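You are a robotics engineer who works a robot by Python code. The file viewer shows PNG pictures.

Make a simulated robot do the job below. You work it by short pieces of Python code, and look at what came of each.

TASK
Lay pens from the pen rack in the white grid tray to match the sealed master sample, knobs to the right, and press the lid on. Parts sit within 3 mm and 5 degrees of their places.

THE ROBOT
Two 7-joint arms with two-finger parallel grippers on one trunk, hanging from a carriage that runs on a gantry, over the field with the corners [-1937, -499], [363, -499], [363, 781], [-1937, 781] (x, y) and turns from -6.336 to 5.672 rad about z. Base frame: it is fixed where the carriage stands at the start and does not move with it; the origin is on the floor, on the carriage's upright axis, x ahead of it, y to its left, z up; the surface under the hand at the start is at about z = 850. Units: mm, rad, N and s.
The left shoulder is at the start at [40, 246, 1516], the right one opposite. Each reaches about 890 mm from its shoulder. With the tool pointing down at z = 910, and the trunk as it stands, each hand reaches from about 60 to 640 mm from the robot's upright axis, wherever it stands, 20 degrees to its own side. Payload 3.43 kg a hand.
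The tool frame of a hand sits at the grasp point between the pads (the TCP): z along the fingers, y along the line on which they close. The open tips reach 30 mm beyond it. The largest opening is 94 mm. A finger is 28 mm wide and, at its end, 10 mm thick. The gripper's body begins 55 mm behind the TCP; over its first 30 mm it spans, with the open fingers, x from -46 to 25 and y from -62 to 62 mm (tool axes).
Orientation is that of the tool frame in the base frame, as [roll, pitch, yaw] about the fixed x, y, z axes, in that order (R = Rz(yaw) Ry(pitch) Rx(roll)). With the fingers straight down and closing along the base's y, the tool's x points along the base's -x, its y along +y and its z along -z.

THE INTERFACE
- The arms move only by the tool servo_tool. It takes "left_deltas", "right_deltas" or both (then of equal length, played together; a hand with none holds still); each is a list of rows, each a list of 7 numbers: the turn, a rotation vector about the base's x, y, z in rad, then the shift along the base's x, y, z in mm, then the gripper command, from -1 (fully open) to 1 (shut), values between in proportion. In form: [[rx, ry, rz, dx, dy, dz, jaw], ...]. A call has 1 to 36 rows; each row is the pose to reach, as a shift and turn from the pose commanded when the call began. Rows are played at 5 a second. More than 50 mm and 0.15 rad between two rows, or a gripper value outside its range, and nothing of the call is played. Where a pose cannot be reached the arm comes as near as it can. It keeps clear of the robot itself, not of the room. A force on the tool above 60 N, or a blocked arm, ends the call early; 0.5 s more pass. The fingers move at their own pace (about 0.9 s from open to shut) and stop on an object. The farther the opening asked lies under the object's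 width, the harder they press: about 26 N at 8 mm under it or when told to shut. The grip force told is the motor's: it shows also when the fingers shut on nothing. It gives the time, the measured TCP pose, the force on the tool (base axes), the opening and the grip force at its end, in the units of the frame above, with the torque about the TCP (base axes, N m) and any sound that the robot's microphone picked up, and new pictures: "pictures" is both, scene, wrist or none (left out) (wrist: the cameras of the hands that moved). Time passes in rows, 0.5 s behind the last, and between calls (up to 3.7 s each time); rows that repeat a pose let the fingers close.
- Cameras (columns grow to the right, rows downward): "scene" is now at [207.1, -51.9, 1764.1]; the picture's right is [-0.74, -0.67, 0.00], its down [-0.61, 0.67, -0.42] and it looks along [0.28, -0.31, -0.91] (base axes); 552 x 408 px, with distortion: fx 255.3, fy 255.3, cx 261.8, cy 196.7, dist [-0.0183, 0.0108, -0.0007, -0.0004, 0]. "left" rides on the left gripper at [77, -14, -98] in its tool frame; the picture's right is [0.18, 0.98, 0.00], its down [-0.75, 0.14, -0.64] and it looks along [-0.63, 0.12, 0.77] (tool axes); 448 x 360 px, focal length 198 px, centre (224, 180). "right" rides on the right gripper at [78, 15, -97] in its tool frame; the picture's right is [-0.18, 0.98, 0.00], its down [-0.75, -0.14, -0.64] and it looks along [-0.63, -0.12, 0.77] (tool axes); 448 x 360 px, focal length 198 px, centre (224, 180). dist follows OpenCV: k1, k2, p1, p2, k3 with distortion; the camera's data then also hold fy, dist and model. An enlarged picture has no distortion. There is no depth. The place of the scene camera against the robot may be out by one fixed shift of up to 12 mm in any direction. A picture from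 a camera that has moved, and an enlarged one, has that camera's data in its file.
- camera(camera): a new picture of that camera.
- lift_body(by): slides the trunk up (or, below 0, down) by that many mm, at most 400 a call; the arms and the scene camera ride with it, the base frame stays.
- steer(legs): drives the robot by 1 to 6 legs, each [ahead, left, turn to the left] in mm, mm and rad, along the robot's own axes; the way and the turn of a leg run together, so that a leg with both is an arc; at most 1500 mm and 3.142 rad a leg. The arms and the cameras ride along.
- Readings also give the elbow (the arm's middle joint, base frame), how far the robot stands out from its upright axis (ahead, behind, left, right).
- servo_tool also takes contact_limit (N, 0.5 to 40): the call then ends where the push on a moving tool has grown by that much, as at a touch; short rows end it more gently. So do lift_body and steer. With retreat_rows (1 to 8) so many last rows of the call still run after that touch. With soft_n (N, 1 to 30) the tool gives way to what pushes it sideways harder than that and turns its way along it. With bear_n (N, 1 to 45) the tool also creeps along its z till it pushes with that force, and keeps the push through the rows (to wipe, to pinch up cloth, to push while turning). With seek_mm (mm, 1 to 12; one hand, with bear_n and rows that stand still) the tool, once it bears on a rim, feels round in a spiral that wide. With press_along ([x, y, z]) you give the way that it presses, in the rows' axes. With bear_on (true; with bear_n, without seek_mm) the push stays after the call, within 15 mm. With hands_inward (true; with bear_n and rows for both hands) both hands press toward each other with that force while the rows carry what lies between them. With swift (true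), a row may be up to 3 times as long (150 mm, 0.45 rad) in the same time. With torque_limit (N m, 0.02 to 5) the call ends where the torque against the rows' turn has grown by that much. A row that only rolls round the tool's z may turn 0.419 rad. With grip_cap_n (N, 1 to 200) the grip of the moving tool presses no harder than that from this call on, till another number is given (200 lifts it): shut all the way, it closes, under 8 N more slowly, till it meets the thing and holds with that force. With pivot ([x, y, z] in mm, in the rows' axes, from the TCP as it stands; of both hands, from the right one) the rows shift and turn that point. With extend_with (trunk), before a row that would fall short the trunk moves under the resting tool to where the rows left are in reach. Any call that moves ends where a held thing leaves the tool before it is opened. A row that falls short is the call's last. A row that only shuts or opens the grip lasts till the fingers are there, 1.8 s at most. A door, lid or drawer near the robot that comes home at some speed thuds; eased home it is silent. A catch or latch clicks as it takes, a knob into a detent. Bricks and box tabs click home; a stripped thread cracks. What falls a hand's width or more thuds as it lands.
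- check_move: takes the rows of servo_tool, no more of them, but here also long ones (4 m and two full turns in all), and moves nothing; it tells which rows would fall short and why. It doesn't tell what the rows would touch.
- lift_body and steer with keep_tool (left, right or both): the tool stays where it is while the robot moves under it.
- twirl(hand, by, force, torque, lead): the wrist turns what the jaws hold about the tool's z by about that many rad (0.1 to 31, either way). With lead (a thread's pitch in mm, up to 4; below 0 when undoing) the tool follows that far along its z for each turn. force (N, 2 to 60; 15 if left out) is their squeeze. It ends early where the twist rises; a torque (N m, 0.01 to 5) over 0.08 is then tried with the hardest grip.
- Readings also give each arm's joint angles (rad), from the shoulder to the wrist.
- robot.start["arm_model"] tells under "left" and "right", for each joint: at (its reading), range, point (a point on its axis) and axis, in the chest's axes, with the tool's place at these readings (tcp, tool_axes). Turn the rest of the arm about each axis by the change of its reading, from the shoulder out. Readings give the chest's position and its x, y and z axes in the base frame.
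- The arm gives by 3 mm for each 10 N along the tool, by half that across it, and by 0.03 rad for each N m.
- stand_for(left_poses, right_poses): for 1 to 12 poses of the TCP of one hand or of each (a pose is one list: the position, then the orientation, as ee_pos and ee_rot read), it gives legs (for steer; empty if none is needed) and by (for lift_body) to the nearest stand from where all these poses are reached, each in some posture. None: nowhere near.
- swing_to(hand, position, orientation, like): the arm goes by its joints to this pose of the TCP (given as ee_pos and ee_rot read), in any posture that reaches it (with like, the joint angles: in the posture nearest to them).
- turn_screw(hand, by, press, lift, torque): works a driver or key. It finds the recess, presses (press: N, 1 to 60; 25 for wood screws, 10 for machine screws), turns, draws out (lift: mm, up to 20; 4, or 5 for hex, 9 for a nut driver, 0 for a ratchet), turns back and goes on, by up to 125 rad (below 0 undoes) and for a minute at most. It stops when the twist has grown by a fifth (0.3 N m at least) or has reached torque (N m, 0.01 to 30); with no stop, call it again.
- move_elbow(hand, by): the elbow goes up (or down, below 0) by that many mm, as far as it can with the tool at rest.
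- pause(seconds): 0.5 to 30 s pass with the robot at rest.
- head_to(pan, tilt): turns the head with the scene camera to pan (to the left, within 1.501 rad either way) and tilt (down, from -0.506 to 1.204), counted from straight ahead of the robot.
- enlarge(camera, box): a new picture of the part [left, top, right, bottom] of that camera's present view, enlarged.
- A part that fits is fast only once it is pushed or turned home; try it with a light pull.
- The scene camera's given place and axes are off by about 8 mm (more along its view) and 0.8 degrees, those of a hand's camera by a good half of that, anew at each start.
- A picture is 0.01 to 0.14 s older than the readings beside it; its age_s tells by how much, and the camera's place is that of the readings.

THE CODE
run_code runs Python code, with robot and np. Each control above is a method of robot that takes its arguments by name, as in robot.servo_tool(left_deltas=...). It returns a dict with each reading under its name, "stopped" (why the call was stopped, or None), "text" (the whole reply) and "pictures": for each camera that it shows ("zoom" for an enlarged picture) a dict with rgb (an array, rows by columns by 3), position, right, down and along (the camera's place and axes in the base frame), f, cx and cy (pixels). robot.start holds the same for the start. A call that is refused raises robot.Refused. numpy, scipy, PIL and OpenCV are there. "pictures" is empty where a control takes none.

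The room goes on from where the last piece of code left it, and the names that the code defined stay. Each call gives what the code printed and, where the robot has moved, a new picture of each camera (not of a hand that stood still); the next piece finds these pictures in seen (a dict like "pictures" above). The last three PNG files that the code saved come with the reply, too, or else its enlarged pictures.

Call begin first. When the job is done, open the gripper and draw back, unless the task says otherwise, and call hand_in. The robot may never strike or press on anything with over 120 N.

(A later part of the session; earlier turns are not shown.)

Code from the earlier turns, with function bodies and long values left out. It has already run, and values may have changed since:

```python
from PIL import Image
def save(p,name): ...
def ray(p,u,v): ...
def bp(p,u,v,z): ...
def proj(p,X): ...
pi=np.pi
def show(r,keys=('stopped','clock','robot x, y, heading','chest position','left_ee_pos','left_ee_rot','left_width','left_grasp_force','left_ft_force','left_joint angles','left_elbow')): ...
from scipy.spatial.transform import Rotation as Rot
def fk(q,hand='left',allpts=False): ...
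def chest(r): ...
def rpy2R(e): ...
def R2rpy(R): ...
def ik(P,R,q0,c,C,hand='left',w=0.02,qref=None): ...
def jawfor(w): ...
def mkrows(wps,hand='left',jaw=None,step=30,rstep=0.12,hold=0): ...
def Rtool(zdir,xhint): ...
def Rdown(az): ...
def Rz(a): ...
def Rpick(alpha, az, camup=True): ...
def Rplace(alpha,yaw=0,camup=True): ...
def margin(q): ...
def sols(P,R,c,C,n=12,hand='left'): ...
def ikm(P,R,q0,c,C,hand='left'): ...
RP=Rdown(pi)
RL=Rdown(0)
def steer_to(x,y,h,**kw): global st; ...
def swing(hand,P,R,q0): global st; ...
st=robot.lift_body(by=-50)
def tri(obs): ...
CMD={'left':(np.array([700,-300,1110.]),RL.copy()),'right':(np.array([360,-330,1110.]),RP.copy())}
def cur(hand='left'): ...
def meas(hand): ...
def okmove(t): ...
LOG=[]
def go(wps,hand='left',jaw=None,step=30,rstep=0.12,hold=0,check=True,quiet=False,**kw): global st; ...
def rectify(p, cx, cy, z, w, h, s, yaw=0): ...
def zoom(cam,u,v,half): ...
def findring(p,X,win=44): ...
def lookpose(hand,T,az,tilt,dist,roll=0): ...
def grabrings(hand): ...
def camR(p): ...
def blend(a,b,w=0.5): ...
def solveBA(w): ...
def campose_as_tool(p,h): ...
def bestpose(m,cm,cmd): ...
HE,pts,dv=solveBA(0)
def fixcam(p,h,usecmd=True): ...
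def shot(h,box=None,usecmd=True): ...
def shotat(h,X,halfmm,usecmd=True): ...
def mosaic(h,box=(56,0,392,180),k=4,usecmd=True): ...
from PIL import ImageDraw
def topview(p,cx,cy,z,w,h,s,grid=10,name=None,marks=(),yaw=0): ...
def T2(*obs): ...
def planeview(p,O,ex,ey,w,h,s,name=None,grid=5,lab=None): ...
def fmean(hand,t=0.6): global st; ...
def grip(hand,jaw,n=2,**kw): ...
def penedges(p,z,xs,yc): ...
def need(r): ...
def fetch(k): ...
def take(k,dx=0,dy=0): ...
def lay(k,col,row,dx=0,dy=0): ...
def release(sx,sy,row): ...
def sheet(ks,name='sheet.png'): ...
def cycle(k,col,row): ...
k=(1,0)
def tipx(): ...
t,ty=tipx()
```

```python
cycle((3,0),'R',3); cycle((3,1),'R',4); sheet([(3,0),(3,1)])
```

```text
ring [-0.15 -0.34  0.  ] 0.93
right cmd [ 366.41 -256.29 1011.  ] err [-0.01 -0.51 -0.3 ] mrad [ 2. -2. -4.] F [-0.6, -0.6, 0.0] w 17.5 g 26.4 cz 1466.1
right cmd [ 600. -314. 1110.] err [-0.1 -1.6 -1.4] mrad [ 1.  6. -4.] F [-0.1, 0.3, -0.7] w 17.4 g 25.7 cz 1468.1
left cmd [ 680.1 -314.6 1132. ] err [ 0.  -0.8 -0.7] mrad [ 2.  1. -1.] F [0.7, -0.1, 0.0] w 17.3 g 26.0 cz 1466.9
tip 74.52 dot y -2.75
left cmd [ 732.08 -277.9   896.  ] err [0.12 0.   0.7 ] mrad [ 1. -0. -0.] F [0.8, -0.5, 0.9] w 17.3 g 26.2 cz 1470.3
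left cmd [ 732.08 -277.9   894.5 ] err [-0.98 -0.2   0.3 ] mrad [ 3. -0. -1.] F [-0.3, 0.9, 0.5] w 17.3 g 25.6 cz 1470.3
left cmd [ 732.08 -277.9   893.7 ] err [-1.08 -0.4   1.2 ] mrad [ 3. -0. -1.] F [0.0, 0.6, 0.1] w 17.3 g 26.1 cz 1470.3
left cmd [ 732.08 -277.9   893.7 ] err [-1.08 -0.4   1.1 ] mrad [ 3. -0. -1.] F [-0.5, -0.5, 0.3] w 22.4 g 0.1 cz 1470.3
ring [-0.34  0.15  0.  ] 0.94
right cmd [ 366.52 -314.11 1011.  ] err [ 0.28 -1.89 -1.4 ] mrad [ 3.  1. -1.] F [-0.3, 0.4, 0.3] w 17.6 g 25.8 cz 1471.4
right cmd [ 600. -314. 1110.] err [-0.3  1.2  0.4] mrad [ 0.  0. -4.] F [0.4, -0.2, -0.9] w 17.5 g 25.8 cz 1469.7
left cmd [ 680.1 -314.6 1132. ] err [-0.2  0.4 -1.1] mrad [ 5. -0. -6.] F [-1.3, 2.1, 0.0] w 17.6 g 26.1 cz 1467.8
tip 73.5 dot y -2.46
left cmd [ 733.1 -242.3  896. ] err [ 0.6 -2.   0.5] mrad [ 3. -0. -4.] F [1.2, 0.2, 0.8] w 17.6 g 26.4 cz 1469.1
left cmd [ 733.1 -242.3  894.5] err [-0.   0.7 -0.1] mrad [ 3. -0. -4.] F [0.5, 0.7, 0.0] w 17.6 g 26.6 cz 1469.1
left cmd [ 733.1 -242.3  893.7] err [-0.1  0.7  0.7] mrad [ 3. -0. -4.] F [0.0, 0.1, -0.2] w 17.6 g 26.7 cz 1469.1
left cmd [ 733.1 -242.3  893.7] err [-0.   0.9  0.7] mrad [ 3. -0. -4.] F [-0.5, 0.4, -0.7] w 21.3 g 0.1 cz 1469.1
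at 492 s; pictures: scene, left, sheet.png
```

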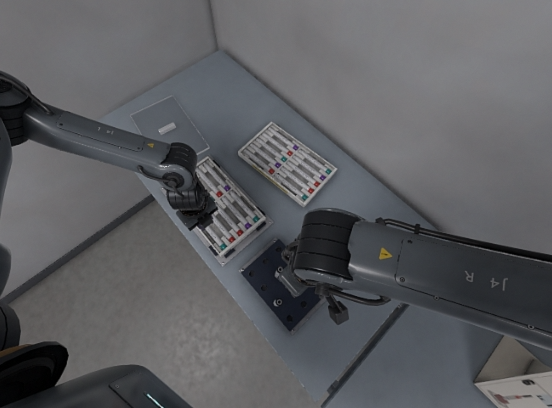

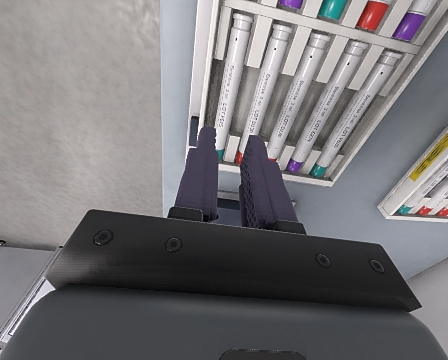

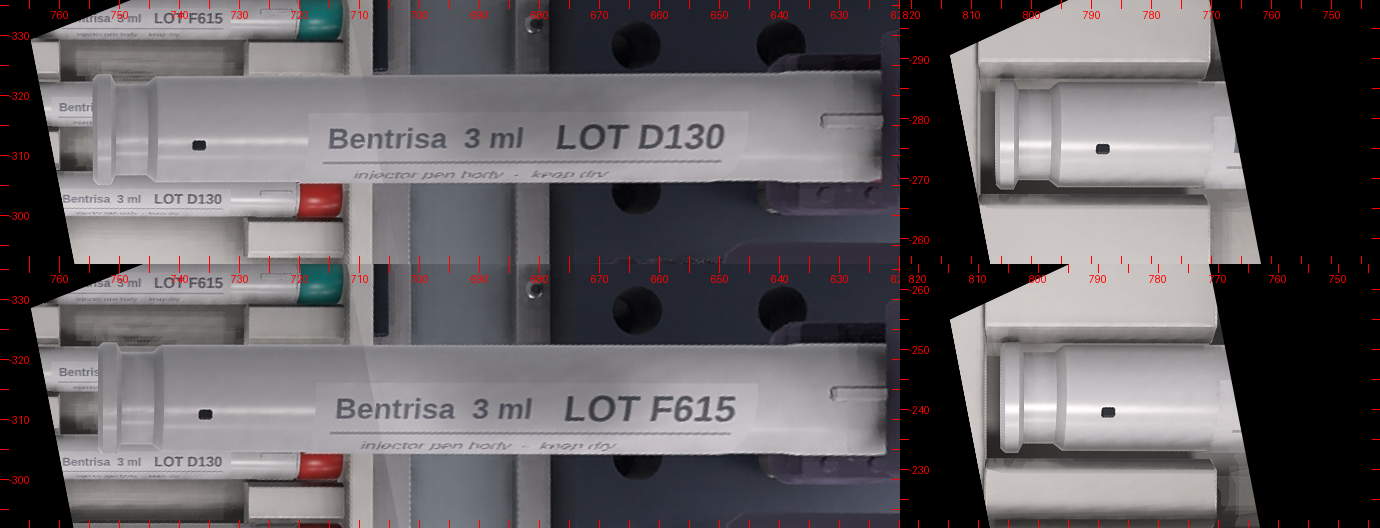

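```python
go([([790,-314,1050],RL)],'left',jaw=-1.0)
MM=[]
for T in [[745,-314,872],[905,-314,872]]:
    P,R=lookpose('left',T,0,0.38,300); go([(P,R)],'left',hold=2); MM.append(mosaic('left'))
    topview(MM[-1],T[0]-10,-314,883,210,230,4.5,name=f't{len(MM)}.png'); print(MM[-1]['position'])
```

```text
left cmd [ 790. -314. 1050.] err [-0.2 -0.1  1.5] mrad [ 3.  2. -4.] F [0.9, -0.5, 0.1] w 94.2 g 0.0 cz 1470.2
left cmd [ 709.84 -328.   1052.43] err [-1.24  0.6   1.07] mrad [-7. -3.  1.] F [0.5, 0.2, 0.7] w 94.2 g 0.1 cz 1466.6
[ 742.87 -310.   1165.25]
left cmd [ 869.84 -328.   1052.43] err [-1.24  0.2  -1.73] mrad [-1. -0.  2.] F [0.6, 0.5, -0.5] w 94.2 g 0.0 cz 1460.9
[ 902.67 -310.13 1164.11]
at 501 s; pictures: scene, left, t1.png, t2.png
```

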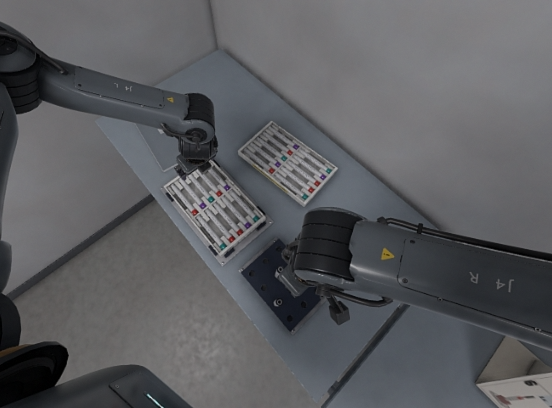

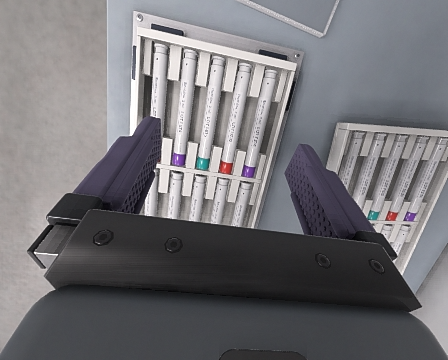

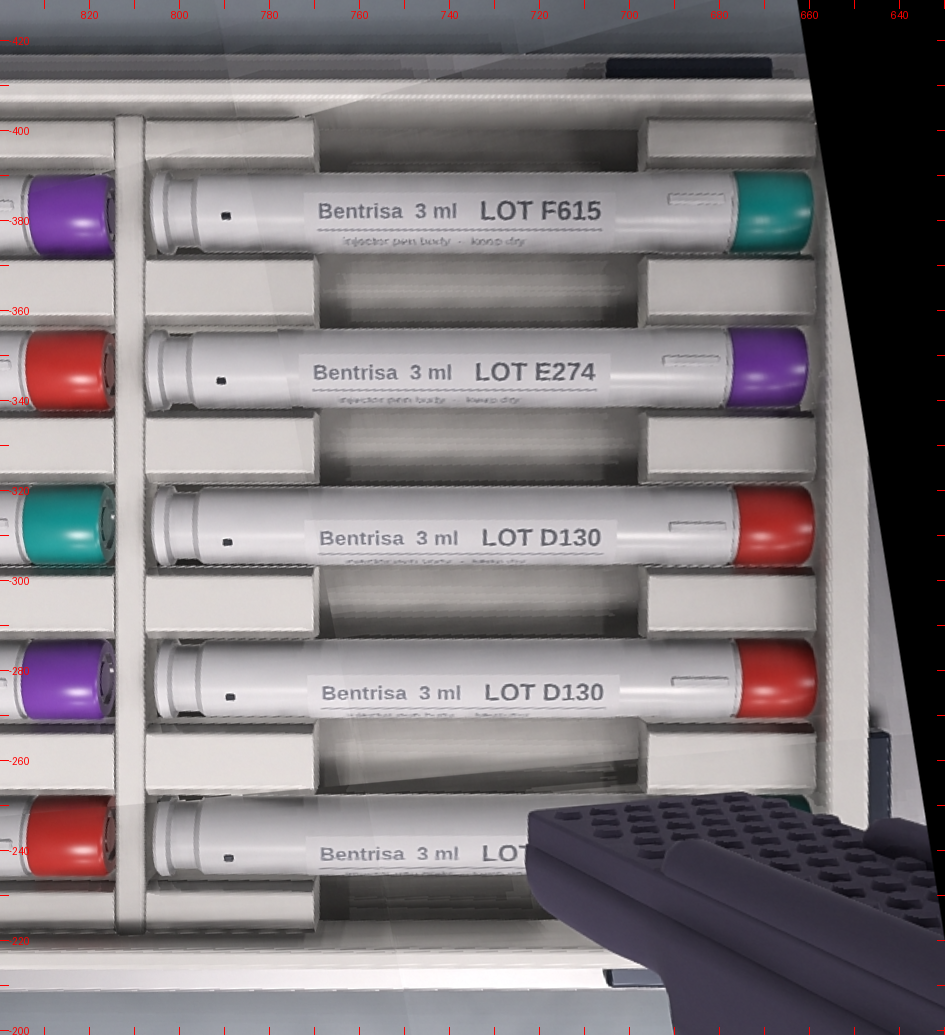

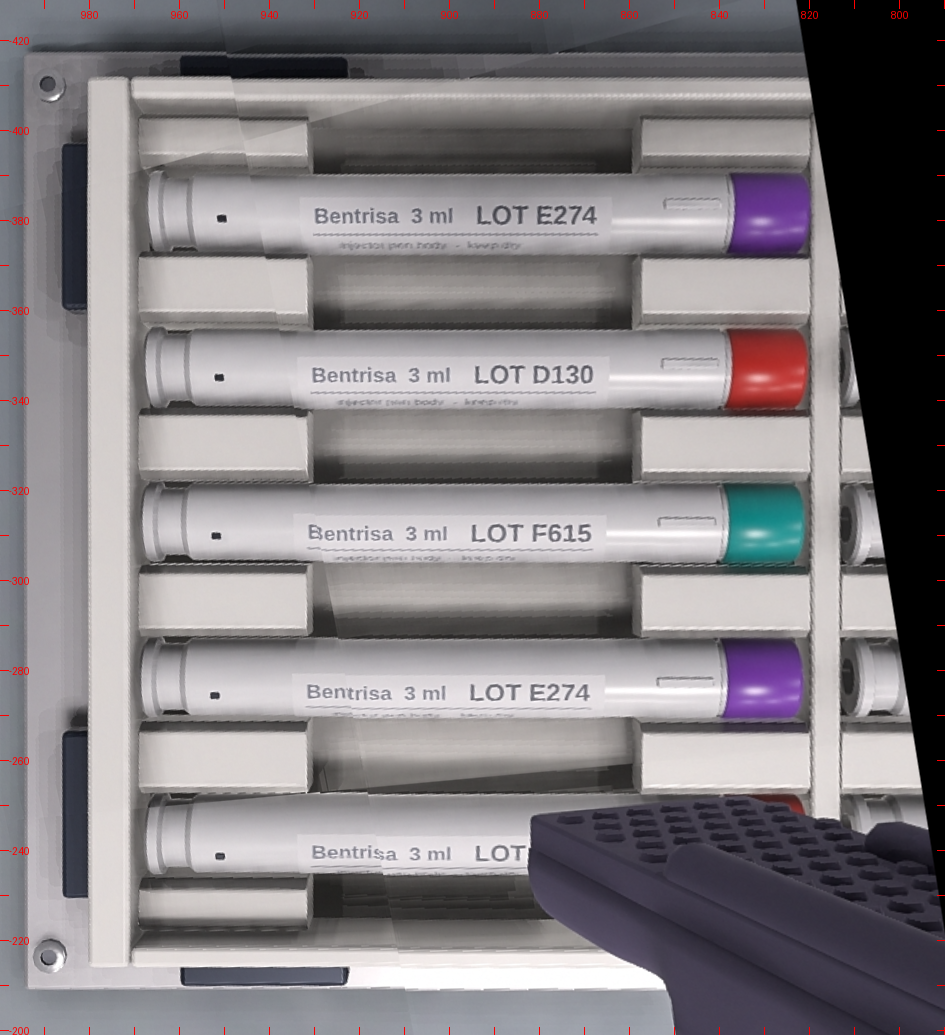

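```python
Rv=Rtool([-0.7,0.25,-0.65],[1,-0.35,-1])
go([([800,-250,1120],RL),([740,-200,1120],Rv)],'left',hold=2)
p=shot('left'); Image.fromarray(p['rgb']).resize((896,720)).save('a.png')
print(proj(p,[[360,2,z] for z in (900,1000,1100,1200,1300,1400)])*2)
```

```text
left cmd [ 740. -200. 1120.] err [-0.8  0.3 -1.5] mrad [ 2. -2. -1.] F [-0.8, -0.6, 0.0] w 94.2 g 0.0 cz 1464.6
[[390.7  191.78]
 [379.26 264.17]
 [367.73 337.14]
 [356.11 410.68]
 [344.39 484.82]
 [332.58 559.55]]
at 505 s; pictures: scene, left, a.png
```

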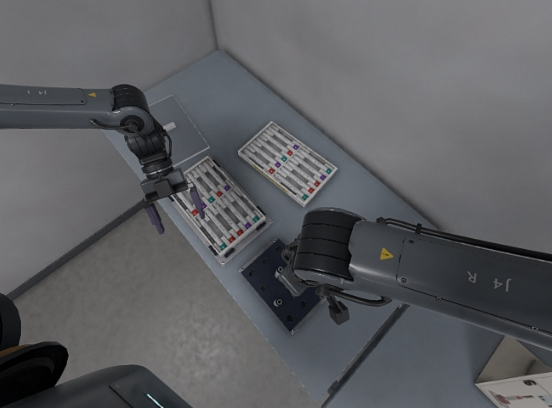

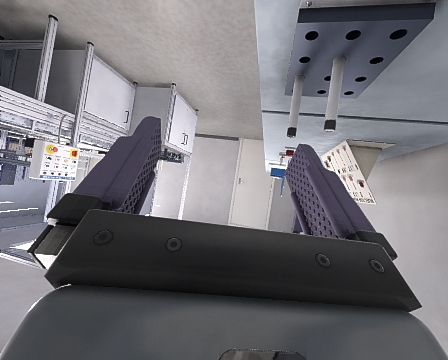

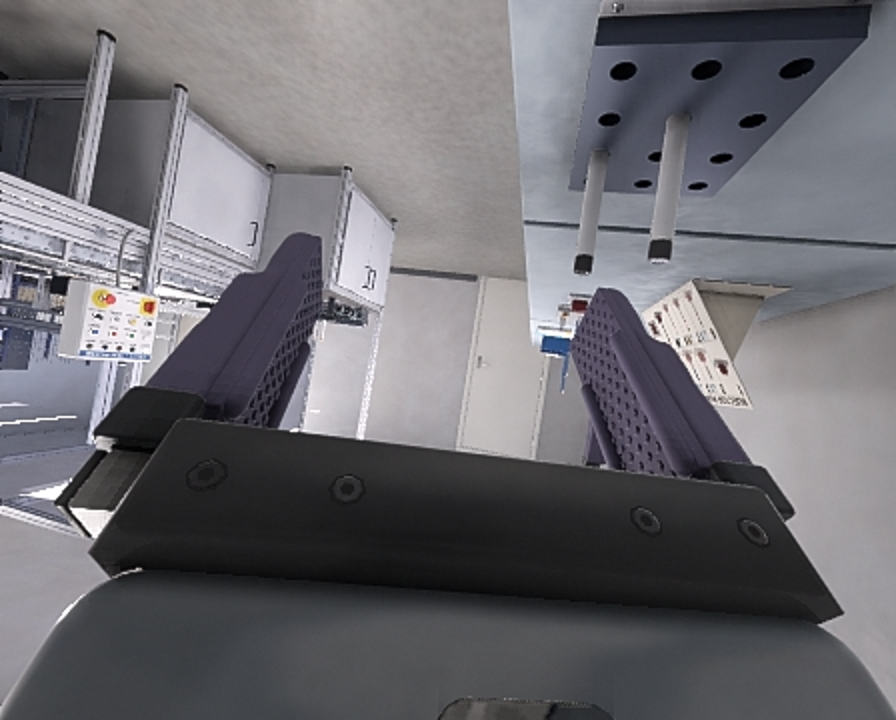

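```python
Rv=Rtool([-0.85,0.3,-0.25],[0,0,-1])
go([([700,-200,1150],Rv)],'left',hold=2)
p=shot('left'); I=Image.fromarray(p['rgb']).resize((896,720)); d=ImageDraw.Draw(I)
for z_ in (1100,1200,1300,1400):
    u,v=proj(p,[360,2,z_])[0]*2; d.ellipse([u-3,v-3,u+3,v+3],fill=(255,0,0)); d.text((u+5,v),str(z_),fill=(255,0,0))
I.rotate(180).save('a.png'); print(st['chest position'])
```

```text
left cmd [ 700. -200. 1150.] err [-0.8 -0.3  0.3] mrad [-3. -0. -3.] F [-0.4, -0.5, -0.5] w 94.2 g 0.1 cz 1464.6
[361.0, 3.3, 1464.6]
at 506 s; pictures: scene, left, a.png
```

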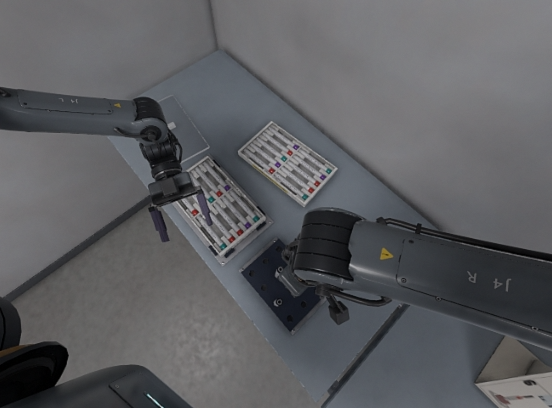

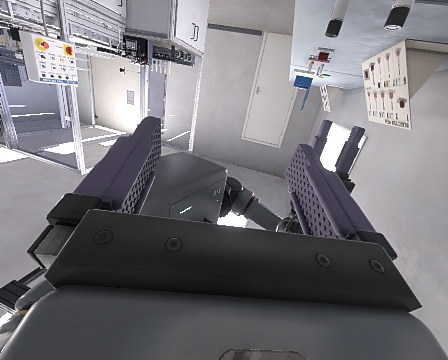

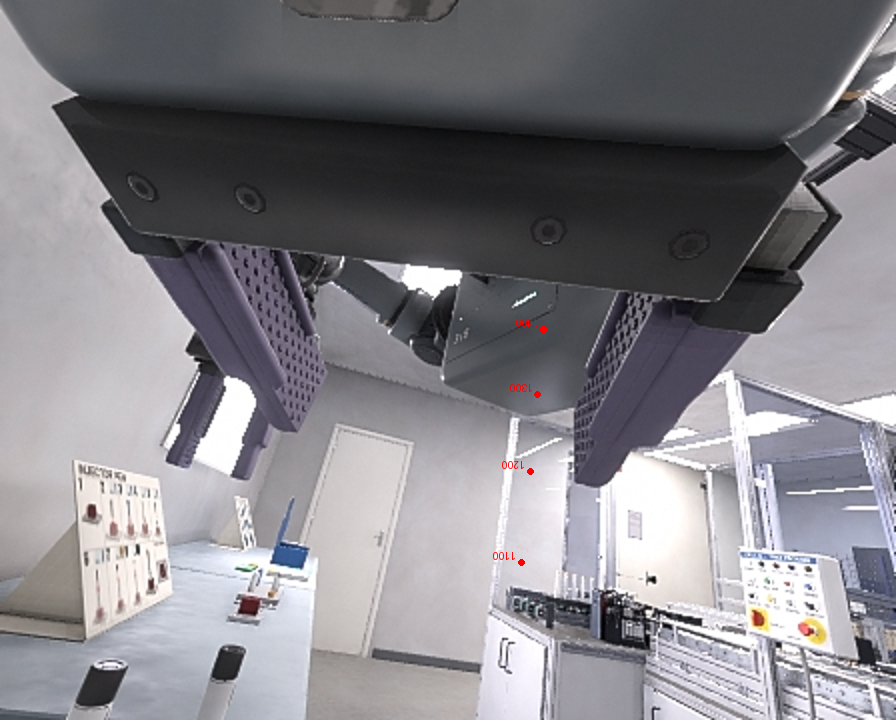

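```python
go([([760,-260,1120],RL)],'left',hold=1)
for az in [pi/2,-pi/2]:
  for hd,y,z in [(-pi/2,-200,1320),(-1.3,-250,1320),(-1.1,-330,1320),(-1.8,-200,1320)]:
    c=np.array([360,y,z]); C=Rz(hd); print('az',round(az,2),'stand',hd,y,z)
    q0=np.array([1.2,1.2,-1.9,1.0,-0.8,0.1,0.4+(1.5 if az<0 else -1.5)])
    for nm,P,R in [('lid',[1205,-380,895],Rdown(az-0.16)),('lidup',[1205,-380,990],Rdown(az-0.16)),('trayup',[813,-314,990],Rdown(az)),('tray',[813,-314,920],Rdown(az))]:
        q,ep,er=ikm(P,R,q0,c,C); q0=q; print('  ',nm,q,round(margin(q),2),round(ep,1),'elbow',(c+C@fk(q,allpts=True)[2][3]).round())
```

```text
left cmd [ 760. -260. 1120.] err [0.1 0.8 0.3] mrad [-5.  2. -1.] F [0.2, 0.3, 0.2] w 94.2 g 0.0 cz 1465.6
az 1.57 stand -1.5707963267948966 -200 1320
   lid [ 0.96  1.46 -1.83  0.65 -0.9   0.61  0.82] 0.56 0.0 elbow [ 940. -290. 1275.]
   lidup [-0.27  1.86 -0.85  1.02 -0.59  0.76  1.18] 0.71 0.0 elbow [ 938. -279. 1386.]
   trayup [ 1.67  2.28 -1.91  2.51 -1.47 -0.23  1.8 ] 0.0 5.5 elbow [ 882.  -42. 1290.]
   tray [ 0.44  2.   -1.51  2.42 -0.53 -0.36  1.8 ] 0.09 0.0 elbow [ 927. -194. 1423.]
az 1.57 stand -1.3 -250 1320
   lid [ 1.3   1.15 -2.11  0.53 -1.    0.58  0.73] 0.46 0.0 elbow [ 936. -291. 1260.]
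   lidup [ 1.68  1.27 -2.16  0.68 -1.28  0.39  0.6 ] 0.19 0.0 elbow [ 946. -259. 1316.]
   trayup [ 1.73  1.94 -1.98  2.51 -1.46 -0.24  1.87] 0.0 3.1 elbow [ 898.  -47. 1293.]
   tray [ 0.19  1.82 -1.02  2.4  -0.79 -0.37  1.82] 0.11 0.0 elbow [ 932. -138. 1381.]
az 1.57 stand -1.1 -330 1320
   lid [ 1.35  0.98 -2.19  0.48 -1.    0.62  0.67] 0.38 0.1 elbow [ 927. -312. 1255.]
   lidup [ 1.66  1.11 -2.19  0.67 -1.25  0.44  0.56] 0.22 0.0 elbow [ 937. -278. 1318.]
   trayup [ 1.77  1.89 -2.02  2.51 -1.47 -0.24  1.72] 0.0 3.5 elbow [ 858.  -37. 1291.]
   tray [ 0.07  1.8  -0.88  2.4  -0.81 -0.38  1.67] 0.11 0.0 elbow [ 904. -116. 1375.]
az 1.57 stand -1.8 -200 1320
   lid [-0.25  1.59 -1.73  0.76  0.56  0.75  2.04] 0.73 0.0 elbow [ 924. -362. 1297.]
   lidup [ 0.13  1.89 -1.84  1.05  0.19  0.83  1.7 ] 0.67 0.0 elbow [ 917. -352. 1397.]
   trayup [-1.15  2.38 -1.36  2.51  1.02 -0.18  1.75] 0.0 5.6 elbow [ 794. -554. 1405.]
   tray [-0.19  2.08 -1.61  2.42  0.23 -0.33  1.71] 0.09 0.0 elbow [ 889. -389. 1455.]
az -1.57 stand -1.5707963267948966 -200 1320
   lid [ 0.29  0.76  1.14  0.79  0.61 -1.6   1.11] 0.41 0.0 elbow [ 860. -317. 1107.]
   lidup [ 0.22  0.76  1.25  1.09  0.01 -1.87  1.63] 0.13 0.0 elbow [ 860. -299. 1102.]
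   trayup [-0.19 -0.39  1.16  2.51  0.04 -2.01  1.91] 0.0 33.0 elbow [ 503. -192.  999.]
   tray [-0.61 -0.1   0.68  2.41  0.81 -1.99  1.75] 0.02 0.1 elbow [ 591.  -66. 1028.]
az -1.57 stand -1.3 -250 1320
   lid [ 0.53  0.65  0.78  0.78  0.59 -1.59  1.15] 0.41 0.0 elbow [ 861. -308. 1109.]
   lidup [ 0.47  0.66  0.87  1.08  0.02 -1.87  1.66] 0.14 0.0 elbow [ 862. -290. 1104.]
   trayup [-0.3  -0.3   0.81  2.51  0.04 -2.01  1.99] 0.0 30.6 elbow [ 511. -169.  998.]
   tray [-0.56  0.01  0.47  2.41  0.66 -1.98  1.85] 0.03 0.1 elbow [ 582.  -68. 1018.]
az -1.57 stand -1.1 -330 1320
   lid [ 0.54  0.6   0.77  0.82 -0.32 -1.61  1.89] 0.4 0.0 elbow [ 855. -298. 1103.]
   lidup [ 0.57  0.6   0.71  1.06  0.01 -1.86  1.6 ] 0.15 0.0 elbow [ 857. -308. 1107.]
   trayup [-0.32 -0.29  0.76  2.51  0.04 -2.01  1.84] 0.0 31.0 elbow [ 493. -215.  998.]
   tray [-0.56  0.02  0.43  2.41  0.64 -1.98  1.7 ] 0.03 0.1 elbow [ 546. -107. 1017.]
az -1.57 stand -1.8 -200 1320
   lid [ 2.74  2.15 -1.37  0.41 -1.05 -1.3   2.56] 0.23 0.1 elbow [ 898. -296. 1174.]
   lidup [ 2.81  2.08 -1.04  0.51 -1.39 -1.71  2.78] 0.08 0.4 elbow [ 906. -307. 1193.]
   trayup [ 2.79  2.26 -0.77  0.03 -1.47 -2.01  3.  ] 0.0 256.1 elbow [ 879. -270. 1141.]
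   tray [ 2.83  2.34 -0.81  0.03 -1.47 -2.01  3.  ] 0.0 198.8 elbow [ 862. -268. 1117.]
at 510 s; pictures: scene, left
```

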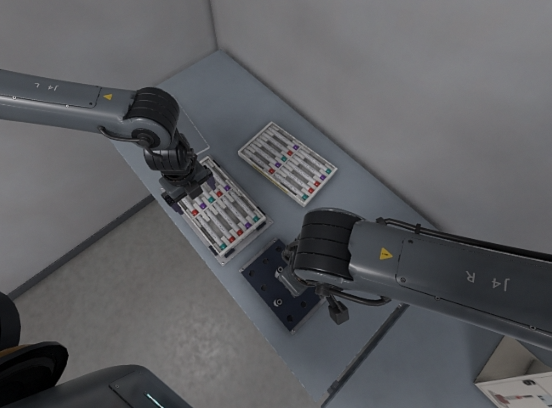

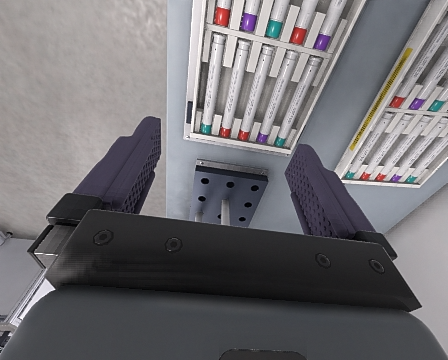

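```python
go([([300,-380,1200],RP),([60,-380,1250],RP)],'right',hold=1); print(st['right_elbow'],st['right_joint angles'])
RY=Rdown(pi/2)
go([([950,-150,1200],RY)],'left',hold=1); print(st['left_elbow'],st['left_joint angles'],st['stands out'])
r=robot.head_to(pan=1.0,tilt=1.0)
```

```text
Traceback (most recent call last):
  File "code48", line 2, in <module>
    go([([300,-380,1200],RP),([60,-380,1250],RP)],'right',hold=1); print(st['right_elbow'],st['right_joint angles'])
    ~~^^^^^^^^^^^^^^^^^^^^^^^^^^^^^^^^^^^^^^^^^^^^^^^^^^^^^^^^^^^
  File "code14", line 21, in go
    if not okmove(t): raise RuntimeError(t)
                      ^^^^^^^^^^^^^^^^^^^^^
RuntimeError: right hand would fall short: row 14, 15, 16 (row 14: joint 3, 5 at its end (1 is at the shoulder); short by 8.0 mm and 0.0 rad; another posture of the arm reaches the last pose; with extend_with the robot looks for a place from which the rows are in reach)
at 510 s; pictures: scene
```

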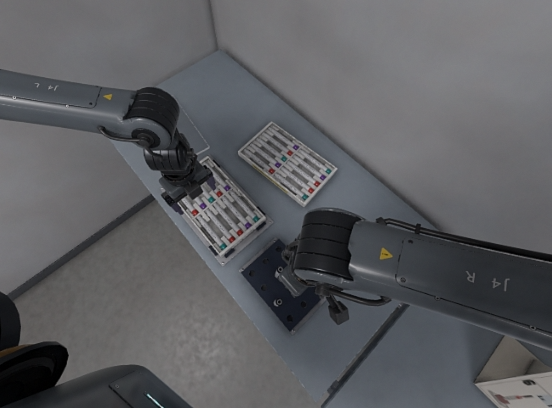

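```python
Rpk=Rtool([0.7,-0.2,-0.7],[-0.7,0.3,-0.7])
go([([300,-380,1200],RP),([250,-400,1290],Rpk)],'right',hold=1); print(st['right_elbow'],st['right_joint angles'])
RY=Rdown(pi/2)
go([([950,-130,1200],RY)],'left',hold=1); print(st['left_elbow'],st['left_joint angles'],st['stands out'])
r=robot.head_to(pan=1.0,tilt=1.0)
```

```text
Traceback (most recent call last):
  File "code49", line 3, in <module>
    go([([300,-380,1200],RP),([250,-400,1290],Rpk)],'right',hold=1); print(st['right_elbow'],st['right_joint angles'])
    ~~^^^^^^^^^^^^^^^^^^^^^^^^^^^^^^^^^^^^^^^^^^^^^^^^^^^^^^^^^^^^^
  File "code14", line 21, in go
    if not okmove(t): raise RuntimeError(t)
                      ^^^^^^^^^^^^^^^^^^^^^
RuntimeError: right hand would fall short: row 13, 14, 15 (row 13: joint 4 at its end (1 is at the shoulder); short by 13.0 mm and 0.105 rad; the last pose is in reach with the trunk moved by 50.0 mm; with extend_with the robot looks for a place from which the rows are in reach)
at 510 s; pictures: scene
```

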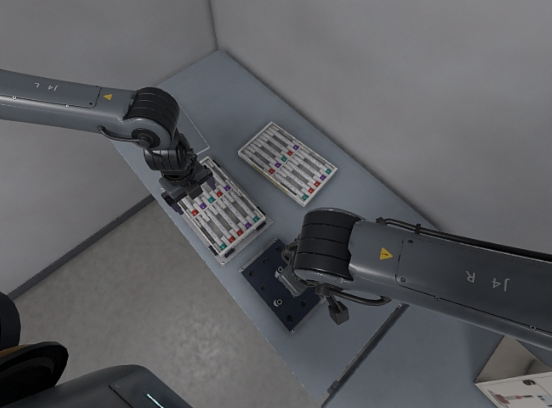

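```python
for P,R in [([420,-340,1250],RP),([450,-330,1260],Rtool([0.4,-0.2,-0.9],[-1,0.3,0])),([450,-330,1220],RP)]:
    try:
        go([(P,R)],'right',hold=1); print(st['right_elbow'],st['right_joint angles']); break
    except RuntimeError as e: print(P,e)
RY=Rdown(pi/2)
go([([950,-130,1180],RY)],'left',hold=1); print(st['left_elbow'],st['left_joint angles'],st['stands out'])
r=robot.head_to(pan=1.0,tilt=1.0)
```

```text
right cmd [ 420. -340. 1250.] err [ 0.5 -0.6  2.7] mrad [ 4.  1. -2.] F [0.2, -0.3, 0.6] w 36.4 g 0.1 cz 1461.4
[147.6, -413.3, 1595.8] [2.012, 0.29, -1.824, 2.138, -1.239, 0.293, 2.117]
left cmd [ 950. -130. 1180.] err [ 1.2  1.3 -0.2] mrad [-2.  4. -2.] F [-1.0, -0.2, 0.2] w 94.2 g 0.1 cz 1464.7
[924.9, 150.0, 1489.6] [1.155, 1.773, -1.285, 2.058, -1.424, 0.017, 1.595] [416.0, 94.0, 649.0, 384.0]
at 516 s; pictures: scene, right, left
```

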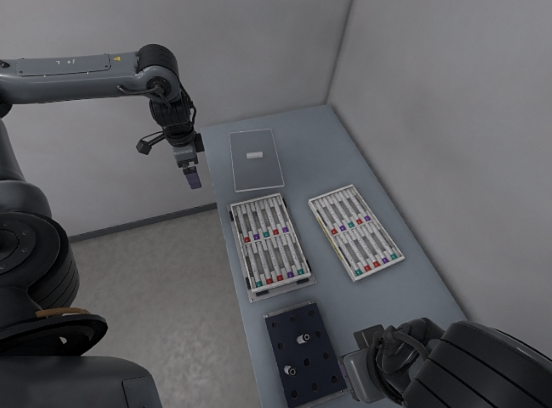

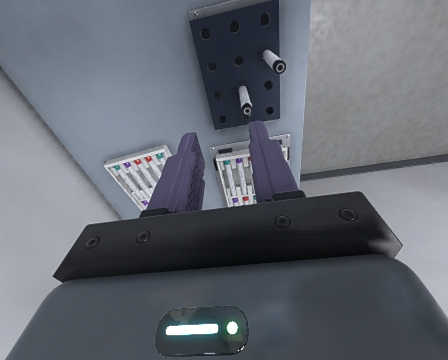

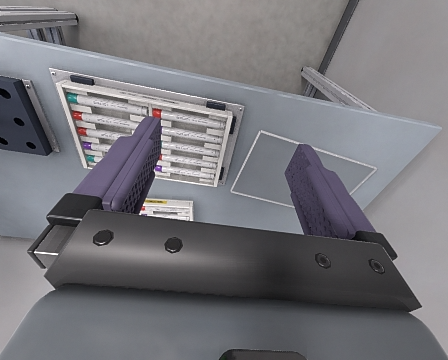

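```python
def rebase():
    for h in ['left','right']: CMD[h]=meas(h)
steer_to(360,-235,-1.35); print(st['stands out'],st['right_elbow'],st['right_ee_pos'])
st=robot.lift_body(by=-150); show(st); rebase(); print(st['right_ee_pos'])
```

```text
stopped : None | clock : 518.2 | robot x, y, heading : [362.7, -240.7, -1.357] | chest position : [361.0, -239.7, 1465.0] | left_ee_pos : [943.6, -402.6, 1179.4] | left_ee_rot : [-3.139, 0.002, 1.517] | left_width : 94.2 | left_grasp_force : 0.0 | left_ft_force : [-0.1, 0.8, 0.3] | left_joint angles : [1.157, 1.772, -1.285, 2.058, -1.426, 0.017, 1.595] | left_elbow : [933.3, -124.9, 1487.0] | 
[416.0, 94.0, 649.0, 385.0] [130.3, -645.5, 1597.0] [402.2, -587.1, 1251.6]
stopped : None | clock : 520.7 | robot x, y, heading : [362.7, -240.9, -1.357] | chest position : [360.6, -241.0, 1316.4] | left_ee_pos : [943.8, -404.1, 1030.1] | left_ee_rot : [-3.141, 0.003, 1.517] | left_width : 94.2 | left_grasp_force : 0.1 | left_ft_force : [0.9, 0.0, -0.3] | left_joint angles : [1.166, 1.772, -1.293, 2.056, -1.426, 0.016, 1.593] | left_elbow : [934.0, -119.7, 1336.8] | 
[403.6, -588.4, 1102.7]
at 521 s; pictures: scene, right, left
```

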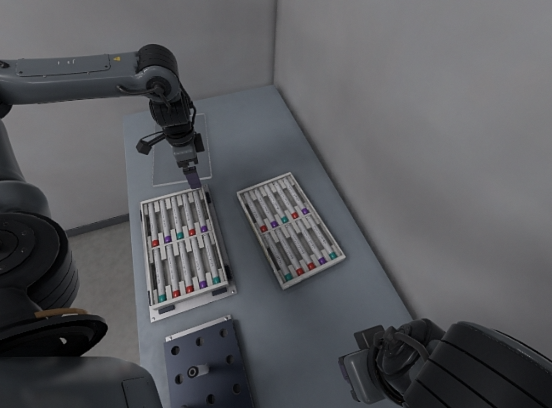

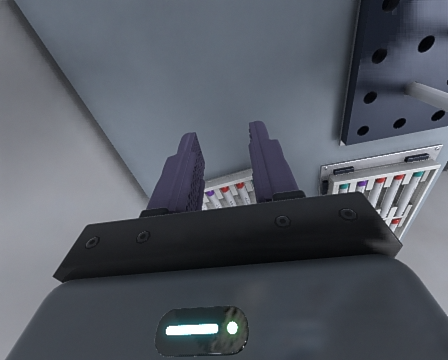

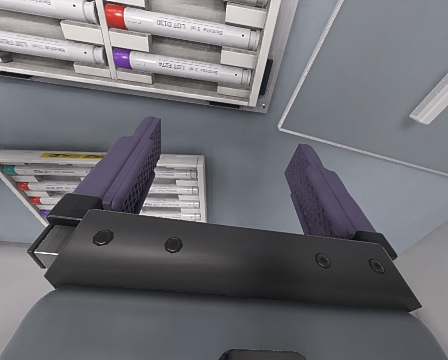

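```python
def retrim(hand,n):
    L=[l for l in LOG if l[0]==hand][-n:]; e=np.mean([l[2] for l in L],0); er=np.mean([l[3] for l in L],0)
    P,R=CMD[hand]; CMD[hand]=(P+e,Rot.from_rotvec(er).as_matrix()@R); print('trim',e,er*1000)
RYl=Rdown(pi/2-0.16)
LV=[]
for P in [[1050,-330,1030],[1190,-290,1030],[1190,-370,1030]]:
    go([(P,RYl)],'left',hold=2); LV.append(mosaic('left',(0,0,448,180),usecmd=False))
    Image.fromarray(LV[-1]['rgb'][:720]).save(f'l{len(LV)}.png')
print(st['left_joint angles'])
```

```text
left cmd [1050. -330. 1030.] err [-0.4  0.1 -0.5] mrad [-2.  1.  1.] F [0.7, -0.1, -0.3] w 94.2 g 0.1 cz 1313.9
left cmd [1190. -290. 1030.] err [-2.3  1.  -2.8] mrad [3. 2. 1.] F [0.9, 0.2, 0.0] w 94.2 g 0.1 cz 1315.5
left cmd [1190. -370. 1030.] err [ 0.8  2.8 -0.9] mrad [4. 4. 3.] F [0.8, -0.6, -0.6] w 94.2 g 0.2 cz 1310.8
[-0.56, 1.822, 0.003, 0.991, -1.197, 0.485, 0.78]
at 526 s; pictures: scene, left, l1.png, l2.png, l3.png
```

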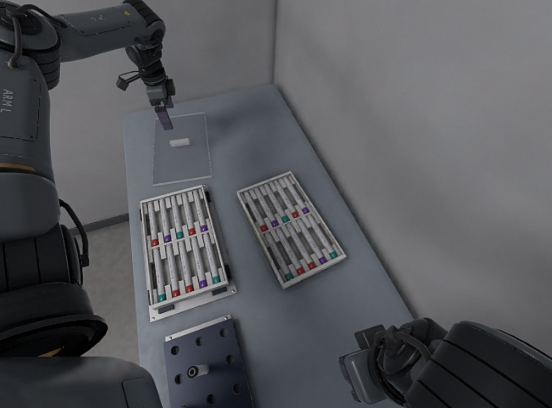

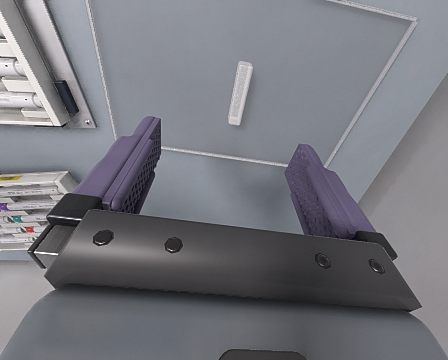

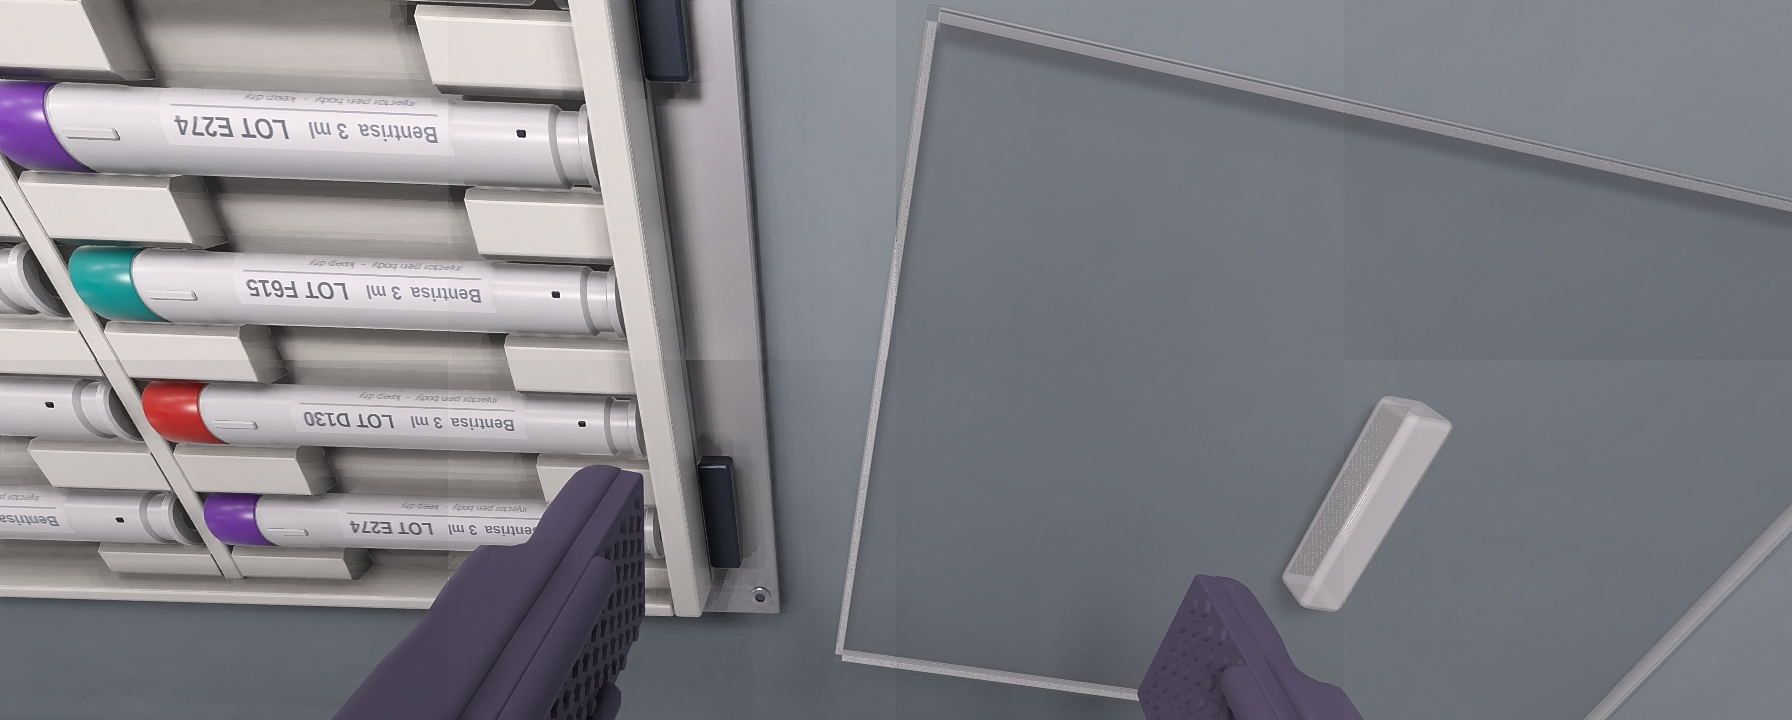

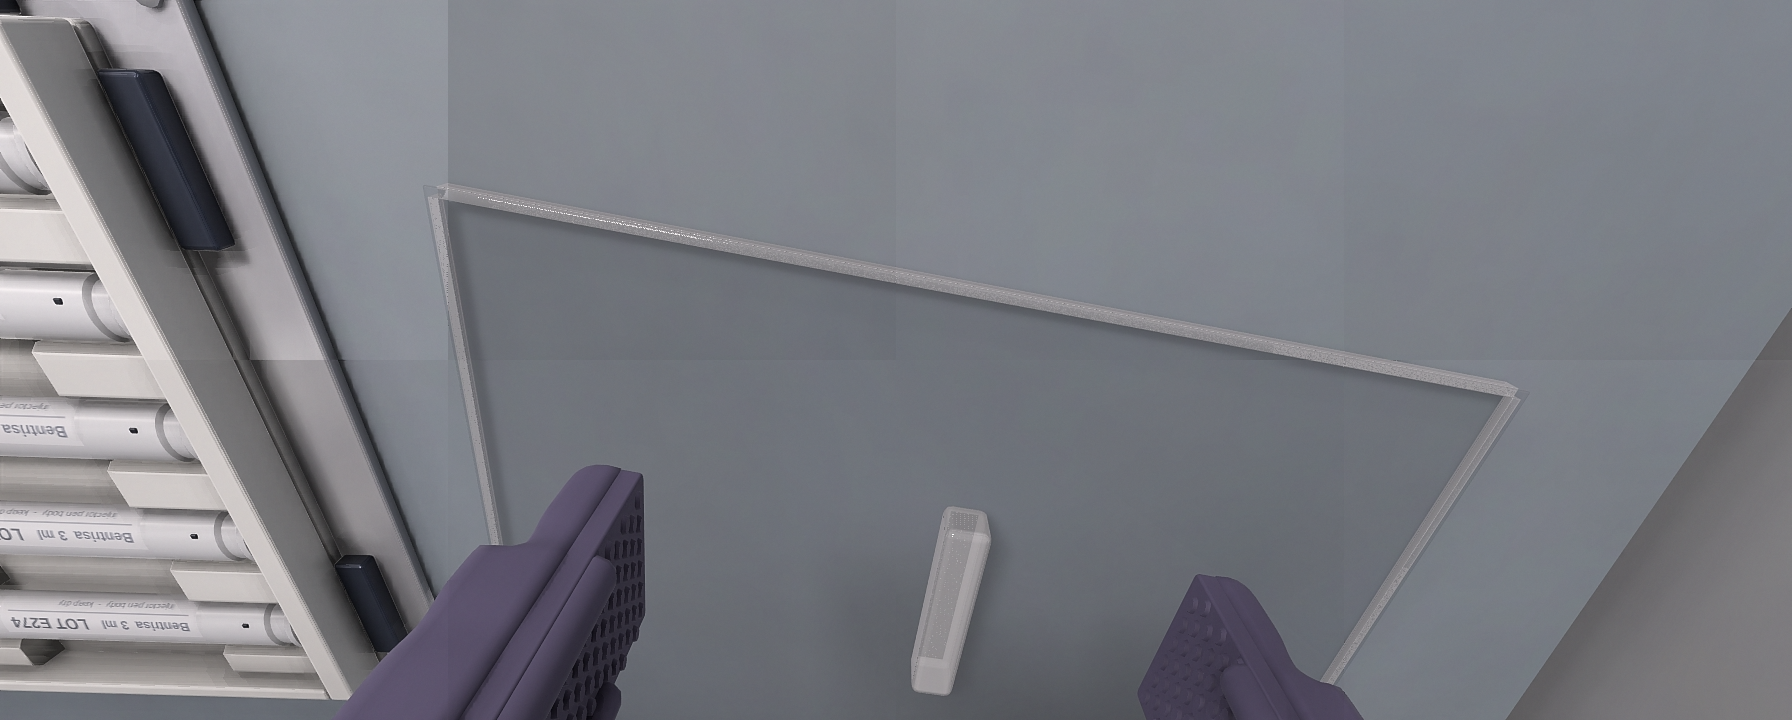

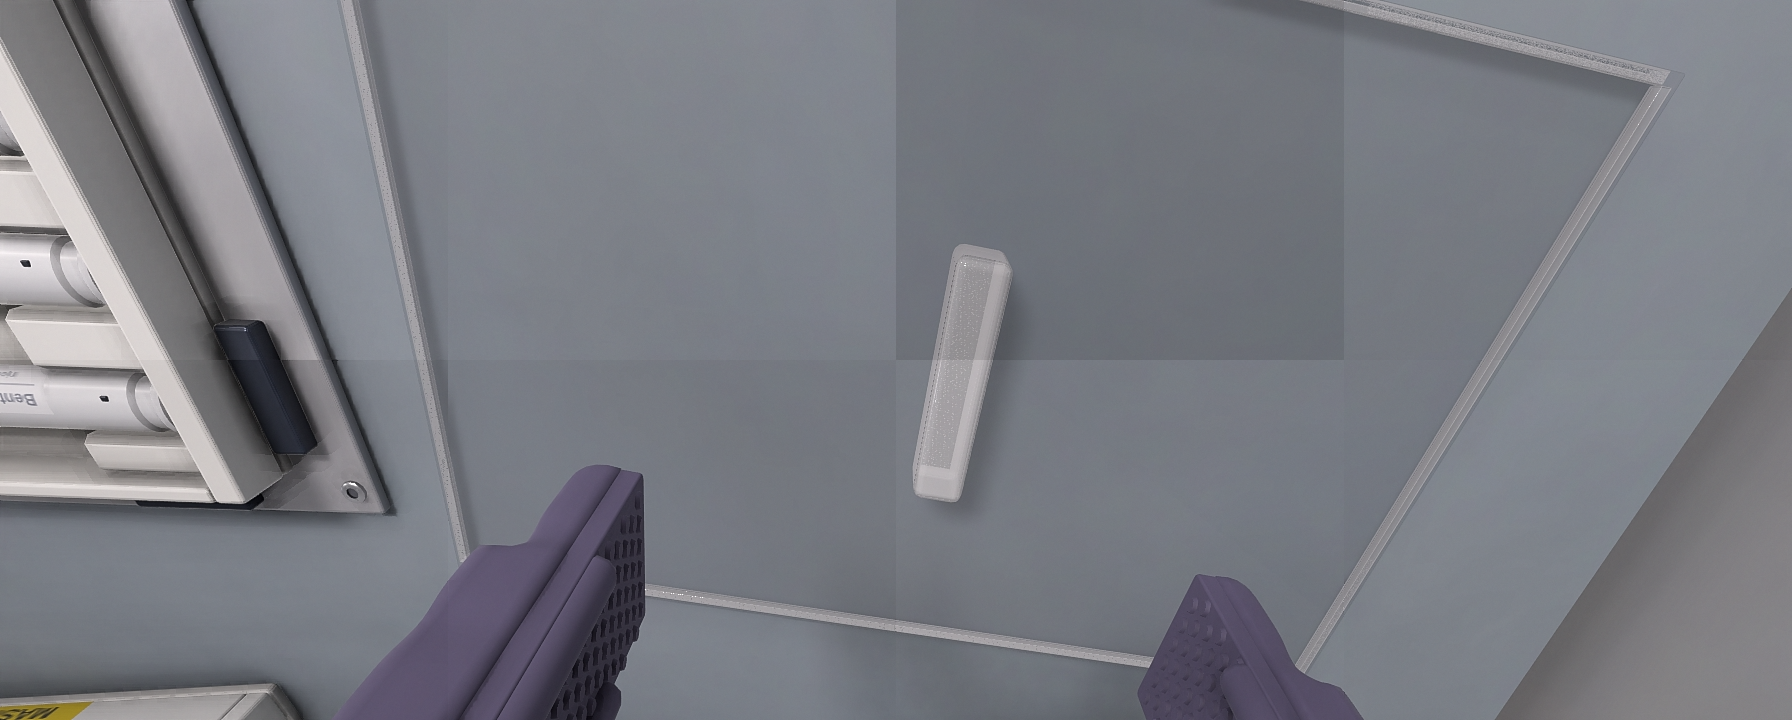

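```python
def T3(*obs):
    o=[(LV[i],u,v) for i,u,v in obs]; X=tri(o); return X,[ (proj(p,X)[0]-[u,v]).round(1) for p,u,v in o]
print('corner near -x top',T3((0,928,5),(1,423,185)))
print('corner near +x top',T3((1,1529,392),(2,1685,74)))
print('handle far top mid',T3((0,1322,609),(1,931,694),(2,937,500)))
print('handle near top mid',T3((0,1433,421),(1,968,534),(2,982,258)))
print('handle near bottom mid',T3((0,1401,398),(1,966,508),(2,980,246)))
print('screw',T3((0,760,595),(2,352,491)))
for i,p in enumerate(LV): topview(p,1203,-381,862,380,260,3.5,name=f't{i}.png',yaw=-0.16); print(p['position'])
```

```text
corner near -x top (array([1050.21, -247.1 ,  856.06]), [array([0.2, 1.2]), array([-0.5, -1. ])])
corner near +x top (array([1383.51, -289.79,  860.06]), [array([-0.4, -0.1]), array([ 0.5, -0. ])])
handle far top mid (array([1200.52, -403.22,  879.41]), [array([ 0.5, -0.2]), array([-0.8, -0.6]), array([0.5, 1. ])])
handle near top mid (array([1207.92, -334.75,  880.43]), [array([ 2.4, -2.6]), array([-2.3, -0.9]), array([1.1, 4.5])])
handle near bottom mid (array([1208.83, -335.42,  859.03]), [array([ 2.1, -1.5]), array([-1.6, -1.6]), array([0.3, 3.9])])
screw (array([ 995.37, -418.09,  857.28]), [array([ 0.2, -0.8]), array([-0.2,  0.9])])
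[1043.31 -253.97 1121.26]
[1182.1  -213.9  1119.21]
[1184.77 -291.87 1120.83]
at 526 s; pictures: t0.png, t1.png, t2.png
```

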